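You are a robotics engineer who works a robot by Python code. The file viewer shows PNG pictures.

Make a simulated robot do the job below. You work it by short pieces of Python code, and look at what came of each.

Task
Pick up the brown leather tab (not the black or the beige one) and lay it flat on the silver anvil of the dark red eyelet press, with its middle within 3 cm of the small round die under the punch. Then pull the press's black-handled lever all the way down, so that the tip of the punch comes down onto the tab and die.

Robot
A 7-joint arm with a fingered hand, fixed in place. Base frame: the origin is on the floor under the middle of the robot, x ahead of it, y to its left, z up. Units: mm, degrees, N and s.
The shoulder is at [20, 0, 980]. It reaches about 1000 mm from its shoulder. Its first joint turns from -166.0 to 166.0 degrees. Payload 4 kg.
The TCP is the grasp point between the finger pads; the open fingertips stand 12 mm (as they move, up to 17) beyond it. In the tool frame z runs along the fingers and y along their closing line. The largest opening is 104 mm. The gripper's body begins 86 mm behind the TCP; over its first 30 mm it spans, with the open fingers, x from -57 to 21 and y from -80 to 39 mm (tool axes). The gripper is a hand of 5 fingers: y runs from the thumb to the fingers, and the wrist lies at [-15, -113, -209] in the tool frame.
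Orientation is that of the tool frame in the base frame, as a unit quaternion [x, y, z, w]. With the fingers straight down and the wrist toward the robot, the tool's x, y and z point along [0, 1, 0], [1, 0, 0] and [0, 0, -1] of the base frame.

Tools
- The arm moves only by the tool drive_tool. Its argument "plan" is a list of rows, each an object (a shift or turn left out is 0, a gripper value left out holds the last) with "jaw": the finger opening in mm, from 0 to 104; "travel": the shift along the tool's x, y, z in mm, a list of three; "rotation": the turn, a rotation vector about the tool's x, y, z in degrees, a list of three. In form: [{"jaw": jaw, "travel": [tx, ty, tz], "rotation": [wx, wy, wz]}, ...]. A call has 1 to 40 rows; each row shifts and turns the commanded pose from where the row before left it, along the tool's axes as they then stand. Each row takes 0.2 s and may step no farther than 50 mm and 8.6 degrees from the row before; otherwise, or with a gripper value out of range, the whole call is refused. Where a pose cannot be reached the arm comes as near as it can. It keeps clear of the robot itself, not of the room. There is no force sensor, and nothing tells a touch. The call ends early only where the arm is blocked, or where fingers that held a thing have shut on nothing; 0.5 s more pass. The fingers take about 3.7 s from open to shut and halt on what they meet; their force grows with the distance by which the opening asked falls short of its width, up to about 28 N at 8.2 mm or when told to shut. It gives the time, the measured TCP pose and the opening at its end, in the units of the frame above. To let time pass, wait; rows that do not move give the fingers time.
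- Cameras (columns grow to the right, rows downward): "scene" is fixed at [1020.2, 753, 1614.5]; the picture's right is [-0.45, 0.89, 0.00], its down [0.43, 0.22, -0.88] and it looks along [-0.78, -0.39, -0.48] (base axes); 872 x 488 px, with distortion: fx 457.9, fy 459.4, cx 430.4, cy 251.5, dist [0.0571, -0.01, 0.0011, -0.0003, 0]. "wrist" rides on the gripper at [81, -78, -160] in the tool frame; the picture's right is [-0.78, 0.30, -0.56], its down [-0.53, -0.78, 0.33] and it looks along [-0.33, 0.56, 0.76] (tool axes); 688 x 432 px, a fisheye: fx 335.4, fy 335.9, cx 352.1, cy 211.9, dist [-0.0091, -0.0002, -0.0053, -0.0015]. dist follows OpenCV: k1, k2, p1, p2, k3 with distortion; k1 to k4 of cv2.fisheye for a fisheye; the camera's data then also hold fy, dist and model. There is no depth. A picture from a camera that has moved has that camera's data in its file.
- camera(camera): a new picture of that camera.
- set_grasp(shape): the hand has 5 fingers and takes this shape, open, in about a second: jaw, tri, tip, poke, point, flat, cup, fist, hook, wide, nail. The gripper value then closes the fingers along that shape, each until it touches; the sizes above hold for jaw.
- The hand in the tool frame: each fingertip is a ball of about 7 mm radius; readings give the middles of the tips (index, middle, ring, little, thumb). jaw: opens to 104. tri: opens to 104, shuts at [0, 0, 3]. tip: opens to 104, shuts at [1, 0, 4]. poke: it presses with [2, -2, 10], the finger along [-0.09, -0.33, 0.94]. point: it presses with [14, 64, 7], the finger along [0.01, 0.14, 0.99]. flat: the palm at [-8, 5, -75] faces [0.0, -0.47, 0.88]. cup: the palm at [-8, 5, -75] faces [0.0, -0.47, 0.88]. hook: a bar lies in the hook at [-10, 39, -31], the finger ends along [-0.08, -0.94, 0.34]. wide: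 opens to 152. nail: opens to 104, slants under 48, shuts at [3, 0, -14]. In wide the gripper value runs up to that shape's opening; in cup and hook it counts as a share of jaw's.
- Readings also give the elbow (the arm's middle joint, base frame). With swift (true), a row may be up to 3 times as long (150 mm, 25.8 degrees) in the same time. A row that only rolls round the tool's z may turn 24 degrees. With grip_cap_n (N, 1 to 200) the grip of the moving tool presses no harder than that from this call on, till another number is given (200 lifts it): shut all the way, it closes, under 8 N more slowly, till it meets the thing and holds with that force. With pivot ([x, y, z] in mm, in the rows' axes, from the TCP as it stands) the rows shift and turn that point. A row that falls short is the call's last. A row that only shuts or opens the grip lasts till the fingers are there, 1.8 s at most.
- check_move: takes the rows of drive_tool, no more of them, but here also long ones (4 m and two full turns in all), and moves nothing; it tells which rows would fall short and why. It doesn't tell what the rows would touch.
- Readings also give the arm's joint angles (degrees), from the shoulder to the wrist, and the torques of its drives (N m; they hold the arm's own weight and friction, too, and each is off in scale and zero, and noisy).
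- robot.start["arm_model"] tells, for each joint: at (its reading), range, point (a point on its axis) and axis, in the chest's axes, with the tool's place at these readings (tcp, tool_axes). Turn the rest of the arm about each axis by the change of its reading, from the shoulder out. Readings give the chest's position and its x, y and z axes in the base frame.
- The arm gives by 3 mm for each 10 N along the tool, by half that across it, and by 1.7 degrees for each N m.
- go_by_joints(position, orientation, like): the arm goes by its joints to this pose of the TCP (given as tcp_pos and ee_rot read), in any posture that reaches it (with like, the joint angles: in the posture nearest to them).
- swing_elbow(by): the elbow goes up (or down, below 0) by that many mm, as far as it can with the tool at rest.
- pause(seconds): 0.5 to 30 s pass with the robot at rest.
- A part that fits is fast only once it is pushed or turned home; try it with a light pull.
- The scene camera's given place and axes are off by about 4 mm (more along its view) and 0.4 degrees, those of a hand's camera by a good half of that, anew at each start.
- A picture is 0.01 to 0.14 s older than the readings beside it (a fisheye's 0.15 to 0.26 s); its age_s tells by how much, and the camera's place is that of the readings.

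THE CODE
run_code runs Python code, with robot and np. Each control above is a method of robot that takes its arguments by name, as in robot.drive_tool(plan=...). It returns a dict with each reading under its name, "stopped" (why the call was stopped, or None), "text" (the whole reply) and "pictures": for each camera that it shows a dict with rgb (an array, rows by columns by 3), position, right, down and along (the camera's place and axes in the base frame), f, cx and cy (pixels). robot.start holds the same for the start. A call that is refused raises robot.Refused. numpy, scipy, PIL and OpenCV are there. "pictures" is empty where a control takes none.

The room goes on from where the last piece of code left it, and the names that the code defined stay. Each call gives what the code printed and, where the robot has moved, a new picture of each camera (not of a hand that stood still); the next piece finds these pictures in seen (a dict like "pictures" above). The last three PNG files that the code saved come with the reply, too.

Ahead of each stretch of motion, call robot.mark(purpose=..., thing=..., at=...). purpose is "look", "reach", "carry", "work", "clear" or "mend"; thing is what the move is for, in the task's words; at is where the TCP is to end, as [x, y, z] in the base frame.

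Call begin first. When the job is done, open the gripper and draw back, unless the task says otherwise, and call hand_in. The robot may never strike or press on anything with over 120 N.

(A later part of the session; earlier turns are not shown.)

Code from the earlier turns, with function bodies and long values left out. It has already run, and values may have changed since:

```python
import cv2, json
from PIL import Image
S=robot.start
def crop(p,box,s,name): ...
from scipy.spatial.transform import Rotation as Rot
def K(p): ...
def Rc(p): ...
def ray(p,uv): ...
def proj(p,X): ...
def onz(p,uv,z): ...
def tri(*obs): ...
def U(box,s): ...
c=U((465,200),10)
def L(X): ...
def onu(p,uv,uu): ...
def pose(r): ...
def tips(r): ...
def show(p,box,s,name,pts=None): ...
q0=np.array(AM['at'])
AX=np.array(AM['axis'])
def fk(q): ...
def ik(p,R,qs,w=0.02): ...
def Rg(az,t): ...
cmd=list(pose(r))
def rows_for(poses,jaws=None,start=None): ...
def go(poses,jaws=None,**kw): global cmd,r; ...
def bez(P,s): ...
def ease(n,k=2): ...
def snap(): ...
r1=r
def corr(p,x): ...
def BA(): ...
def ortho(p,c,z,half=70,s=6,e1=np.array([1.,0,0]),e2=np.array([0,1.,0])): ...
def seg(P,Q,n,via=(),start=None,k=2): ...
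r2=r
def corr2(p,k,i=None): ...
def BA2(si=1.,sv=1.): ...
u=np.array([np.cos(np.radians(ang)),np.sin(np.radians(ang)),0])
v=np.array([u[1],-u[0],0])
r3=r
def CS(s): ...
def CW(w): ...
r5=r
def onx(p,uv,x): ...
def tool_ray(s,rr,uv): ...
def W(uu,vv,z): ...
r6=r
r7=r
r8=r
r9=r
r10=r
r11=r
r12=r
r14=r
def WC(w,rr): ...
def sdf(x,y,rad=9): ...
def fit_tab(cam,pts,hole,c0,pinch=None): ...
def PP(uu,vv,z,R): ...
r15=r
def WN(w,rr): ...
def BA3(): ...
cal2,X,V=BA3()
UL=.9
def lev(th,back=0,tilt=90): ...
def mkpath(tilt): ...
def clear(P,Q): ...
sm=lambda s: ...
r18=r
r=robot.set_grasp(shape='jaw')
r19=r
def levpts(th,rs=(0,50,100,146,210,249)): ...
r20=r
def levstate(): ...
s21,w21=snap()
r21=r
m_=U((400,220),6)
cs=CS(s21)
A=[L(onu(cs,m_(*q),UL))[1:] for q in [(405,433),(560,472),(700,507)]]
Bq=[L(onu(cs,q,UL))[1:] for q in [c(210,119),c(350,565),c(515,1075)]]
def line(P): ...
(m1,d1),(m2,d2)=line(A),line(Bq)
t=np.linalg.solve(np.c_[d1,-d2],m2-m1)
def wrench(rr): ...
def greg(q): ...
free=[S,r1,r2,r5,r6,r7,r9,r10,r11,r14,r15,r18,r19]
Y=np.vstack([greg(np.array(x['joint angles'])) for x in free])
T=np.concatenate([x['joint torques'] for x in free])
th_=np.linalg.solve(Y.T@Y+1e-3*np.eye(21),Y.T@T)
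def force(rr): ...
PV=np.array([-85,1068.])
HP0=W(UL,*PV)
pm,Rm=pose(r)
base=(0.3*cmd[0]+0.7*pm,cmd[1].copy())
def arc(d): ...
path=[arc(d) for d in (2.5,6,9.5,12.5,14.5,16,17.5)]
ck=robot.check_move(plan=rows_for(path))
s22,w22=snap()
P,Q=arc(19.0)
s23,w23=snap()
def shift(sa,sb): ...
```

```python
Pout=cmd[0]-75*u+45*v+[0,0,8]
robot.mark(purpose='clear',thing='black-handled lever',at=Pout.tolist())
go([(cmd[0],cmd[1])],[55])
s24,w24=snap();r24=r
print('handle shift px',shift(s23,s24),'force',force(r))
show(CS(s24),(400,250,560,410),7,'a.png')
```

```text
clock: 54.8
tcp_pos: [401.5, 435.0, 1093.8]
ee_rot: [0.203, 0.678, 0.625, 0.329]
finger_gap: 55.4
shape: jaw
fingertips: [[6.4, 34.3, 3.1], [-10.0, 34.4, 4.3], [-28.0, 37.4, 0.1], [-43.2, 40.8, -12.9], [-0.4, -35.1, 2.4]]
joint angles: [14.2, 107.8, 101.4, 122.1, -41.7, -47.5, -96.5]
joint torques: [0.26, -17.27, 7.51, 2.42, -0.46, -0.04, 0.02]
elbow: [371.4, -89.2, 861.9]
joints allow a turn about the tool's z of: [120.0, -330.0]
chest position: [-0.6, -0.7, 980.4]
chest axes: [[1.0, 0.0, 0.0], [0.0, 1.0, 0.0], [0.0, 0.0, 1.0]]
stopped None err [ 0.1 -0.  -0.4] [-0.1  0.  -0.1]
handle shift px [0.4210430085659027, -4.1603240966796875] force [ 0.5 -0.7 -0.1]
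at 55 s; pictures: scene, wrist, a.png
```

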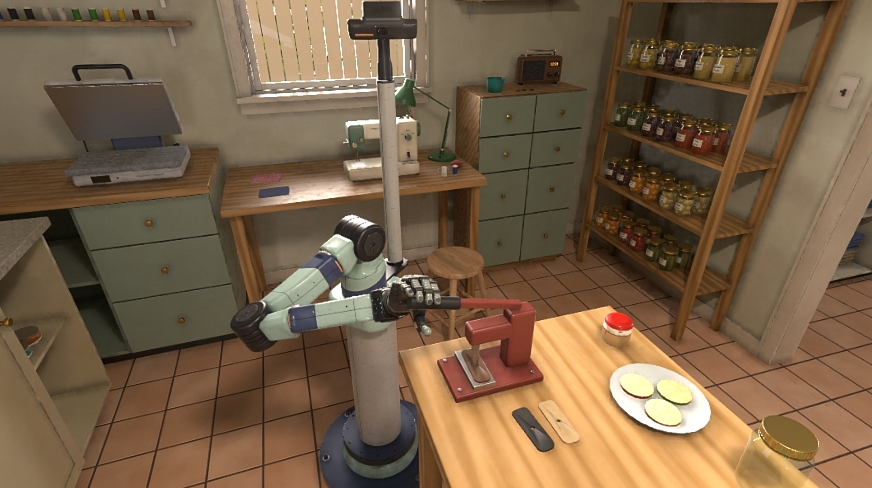

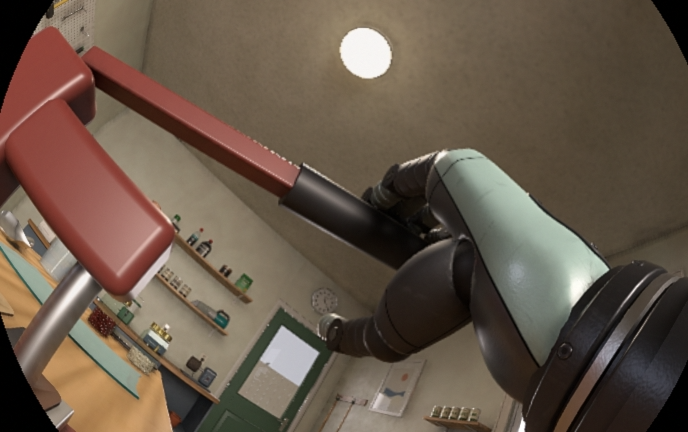

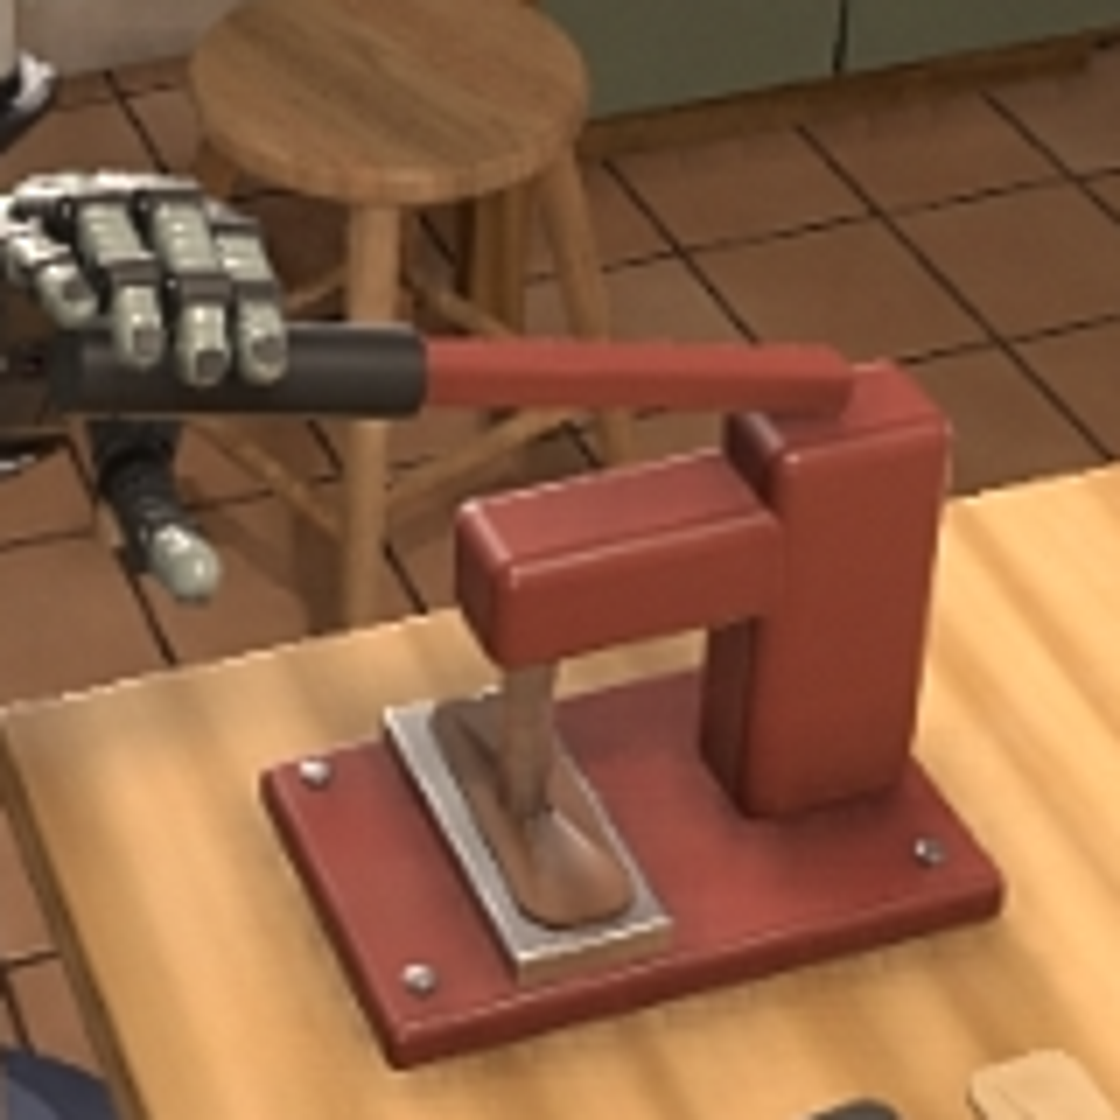

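```python
go([(cmd[0],cmd[1])],[90])
s25,w25=snap();r25=r
print('force',force(r))
show(CS(s25),(400,250,560,410),7,'a.png')
```

```text
clock: 56.0
tcp_pos: [401.3, 434.9, 1093.8]
ee_rot: [0.203, 0.678, 0.625, 0.329]
finger_gap: 89.0
shape: jaw
fingertips: [[6.0, 51.9, 4.2], [-11.0, 51.4, 3.8], [-28.1, 53.4, 0.3], [-41.6, 53.9, -16.5], [0.2, -52.0, 2.2]]
joint angles: [14.3, 107.8, 101.4, 122.1, -41.7, -47.5, -96.5]
joint torques: [0.6, -16.7, 7.54, 2.36, -0.49, -0.14, 0.02]
elbow: [371.4, -89.2, 861.9]
joints allow a turn about the tool's z of: [120.0, -330.0]
chest position: [-0.6, -0.7, 980.4]
chest axes: [[1.0, 0.0, 0.0], [0.0, 1.0, 0.0], [0.0, 0.0, 1.0]]
stopped None err [-0.1 -0.1 -0.4] [-0.1  0.  -0.1]
force [-0.4  0.1 -0.9]
at 56 s; pictures: scene, wrist, a.png
```

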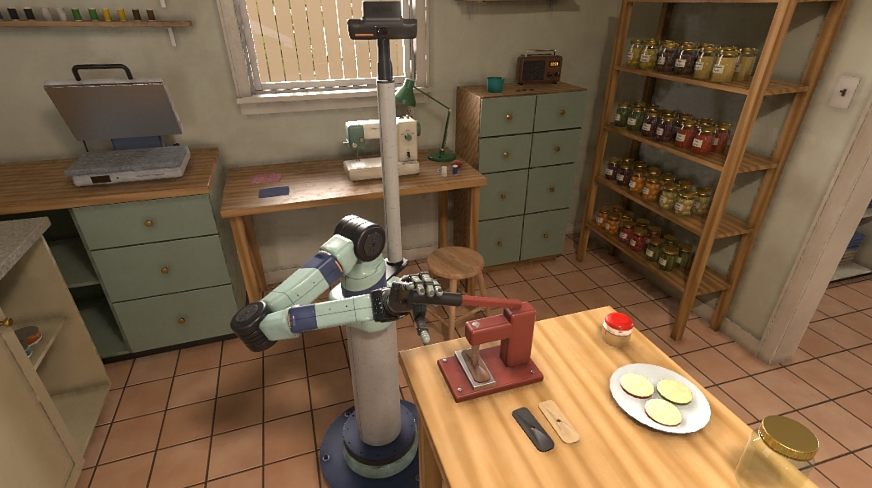

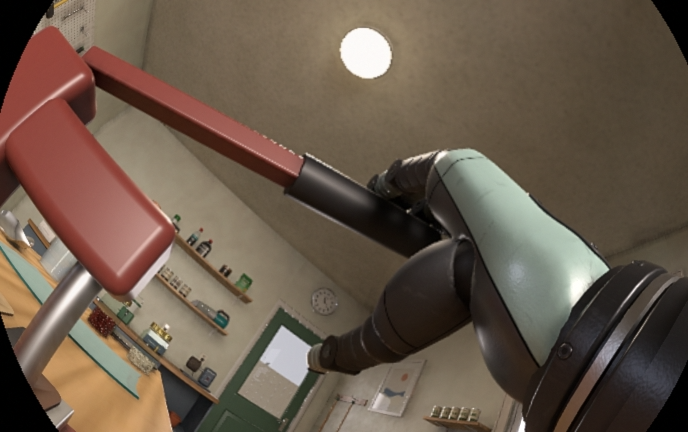

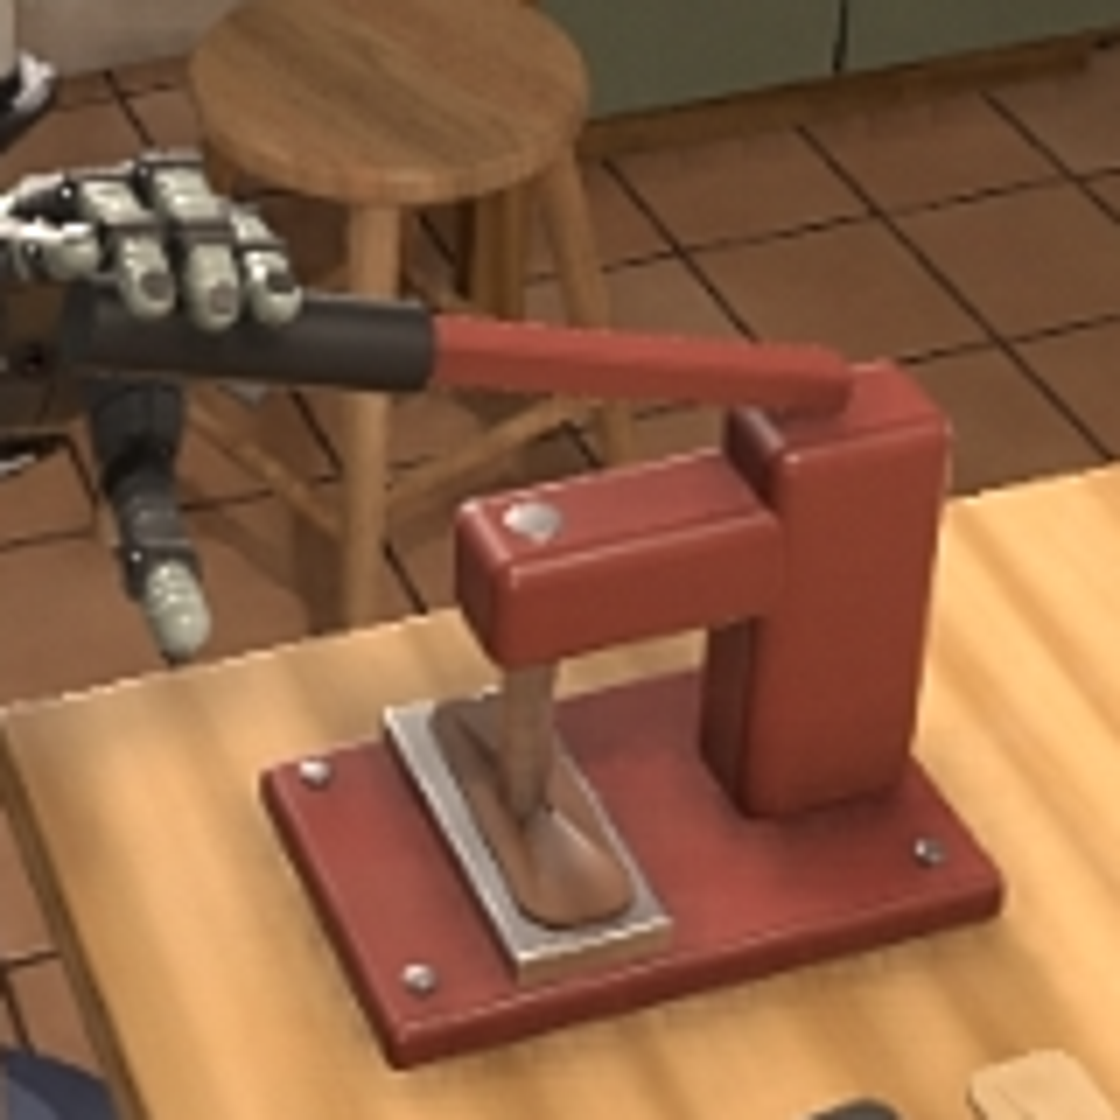

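```python
path=[arc(d) for d in (16,11,5,-1,-7,-13,-19,-25,-30,-34,-37)]
for d,bk in [(-39,5),(-40,18),(-40,38),(-40,62),(-40,82),(-40,92)]:
    P,Q=arc(d);path.append((P-bk*u,Q))
robot.mark(purpose='clear',thing='black-handled lever',at=path[-1][0].tolist())
ck=robot.check_move(plan=rows_for(path));print(ck['text'])
assert 'every row is in reach' in ck['text']
go(path,[None]*8+[104]*9)
s26,w26=snap()
show(CS(s26),(420,180,600,460),4,'a.png',[X[k] for k in('sn','sf','sb','black','beige','ram')])
Image.fromarray(ortho(CS(s26),X['die'],932,e1=u,e2=-v)).save('c.png')
```

```text
every row is in reach
fingertips at the last pose, as now bent (base frame): [[221.0, 486.0, 1256.0], [226.0, 481.0, 1272.0], [227.0, 475.0, 1288.0], [217.0, 460.0, 1301.0], [293.0, 414.0, 1225.0]]
clock: 60.0
tcp_pos: [254.7, 447.0, 1242.9]
ee_rot: [-0.154, 0.691, 0.384, 0.593]
finger_gap: 103.9
shape: jaw
fingertips: [[6.0, 57.3, 3.1], [-11.6, 59.5, 3.1], [-28.1, 60.2, 0.3], [-42.3, 57.5, -19.7], [0.1, -58.7, 1.8]]
joint angles: [39.2, 40.6, 120.3, 122.7, -1.4, -23.5, -107.1]
joint torques: [-0.5, -6.91, 5.25, -11.28, -0.31, -0.9, 0.11]
elbow: [211.7, -155.2, 1268.2]
joints allow a turn about the tool's z of: [110.0, -230.0]
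chest position: [-0.6, -0.7, 980.4]
chest axes: [[1.0, 0.0, 0.0], [0.0, 1.0, 0.0], [0.0, 0.0, 1.0]]
stopped None err [-0.3  0.4 -0.1] [ 0.2  0.3 -0.2]
at 60 s; pictures: scene, wrist, a.png, c.png
```

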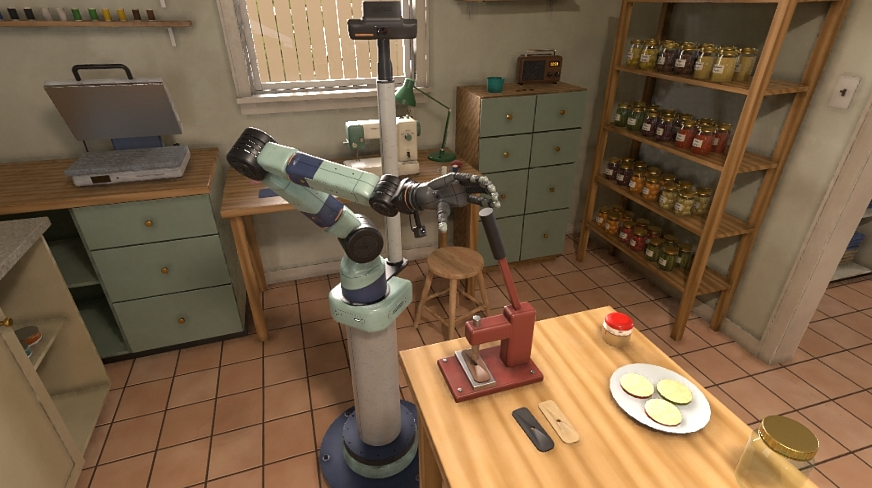

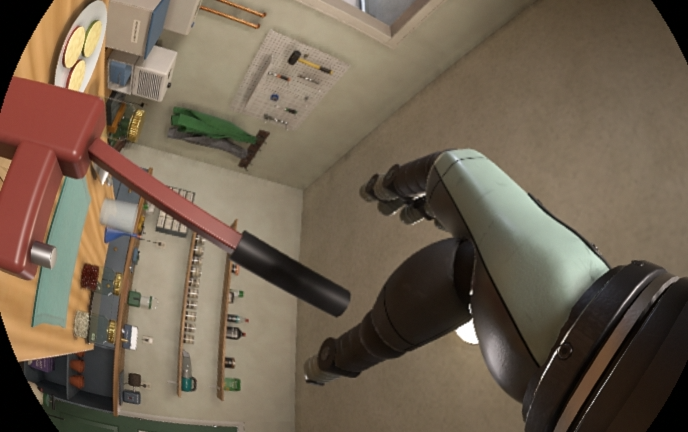

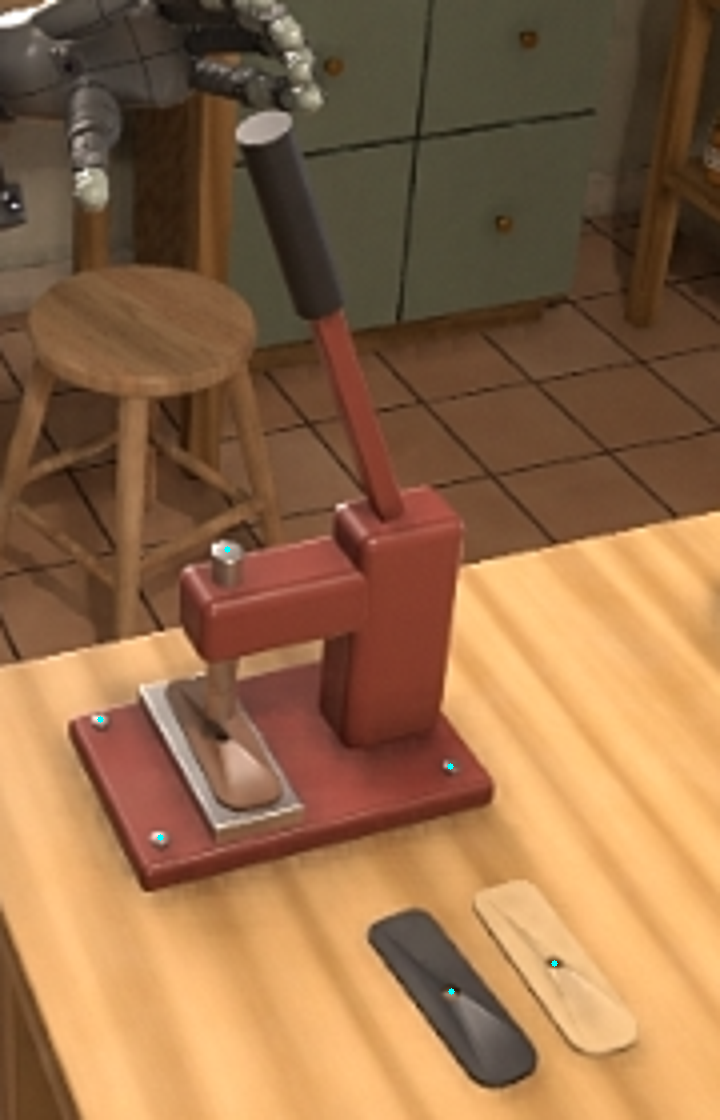

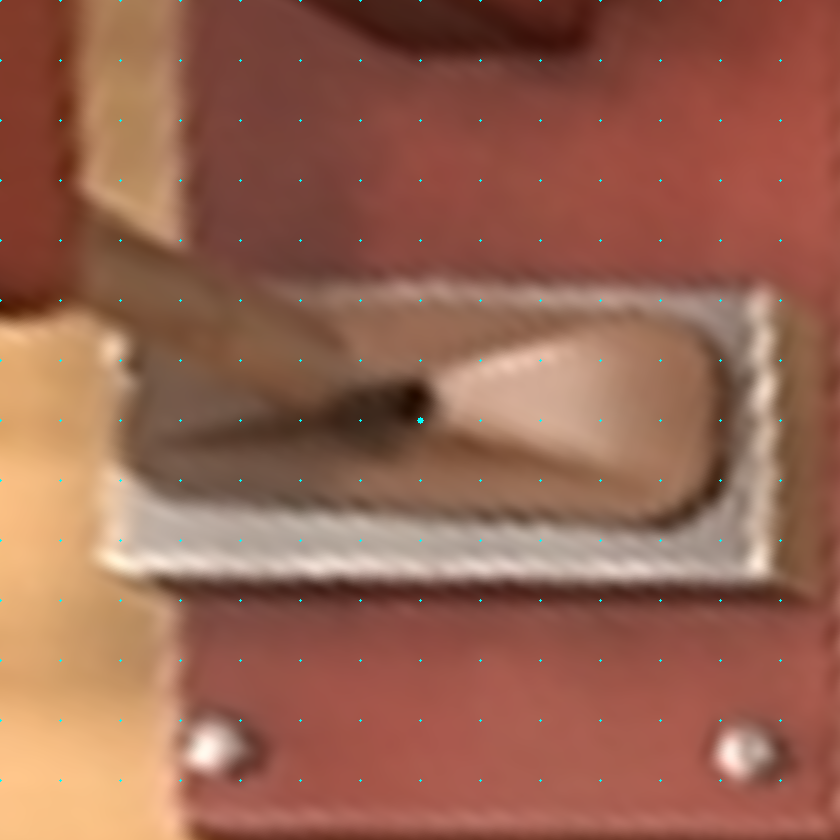

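Request:
hand_in()

```text
Handed in.
```

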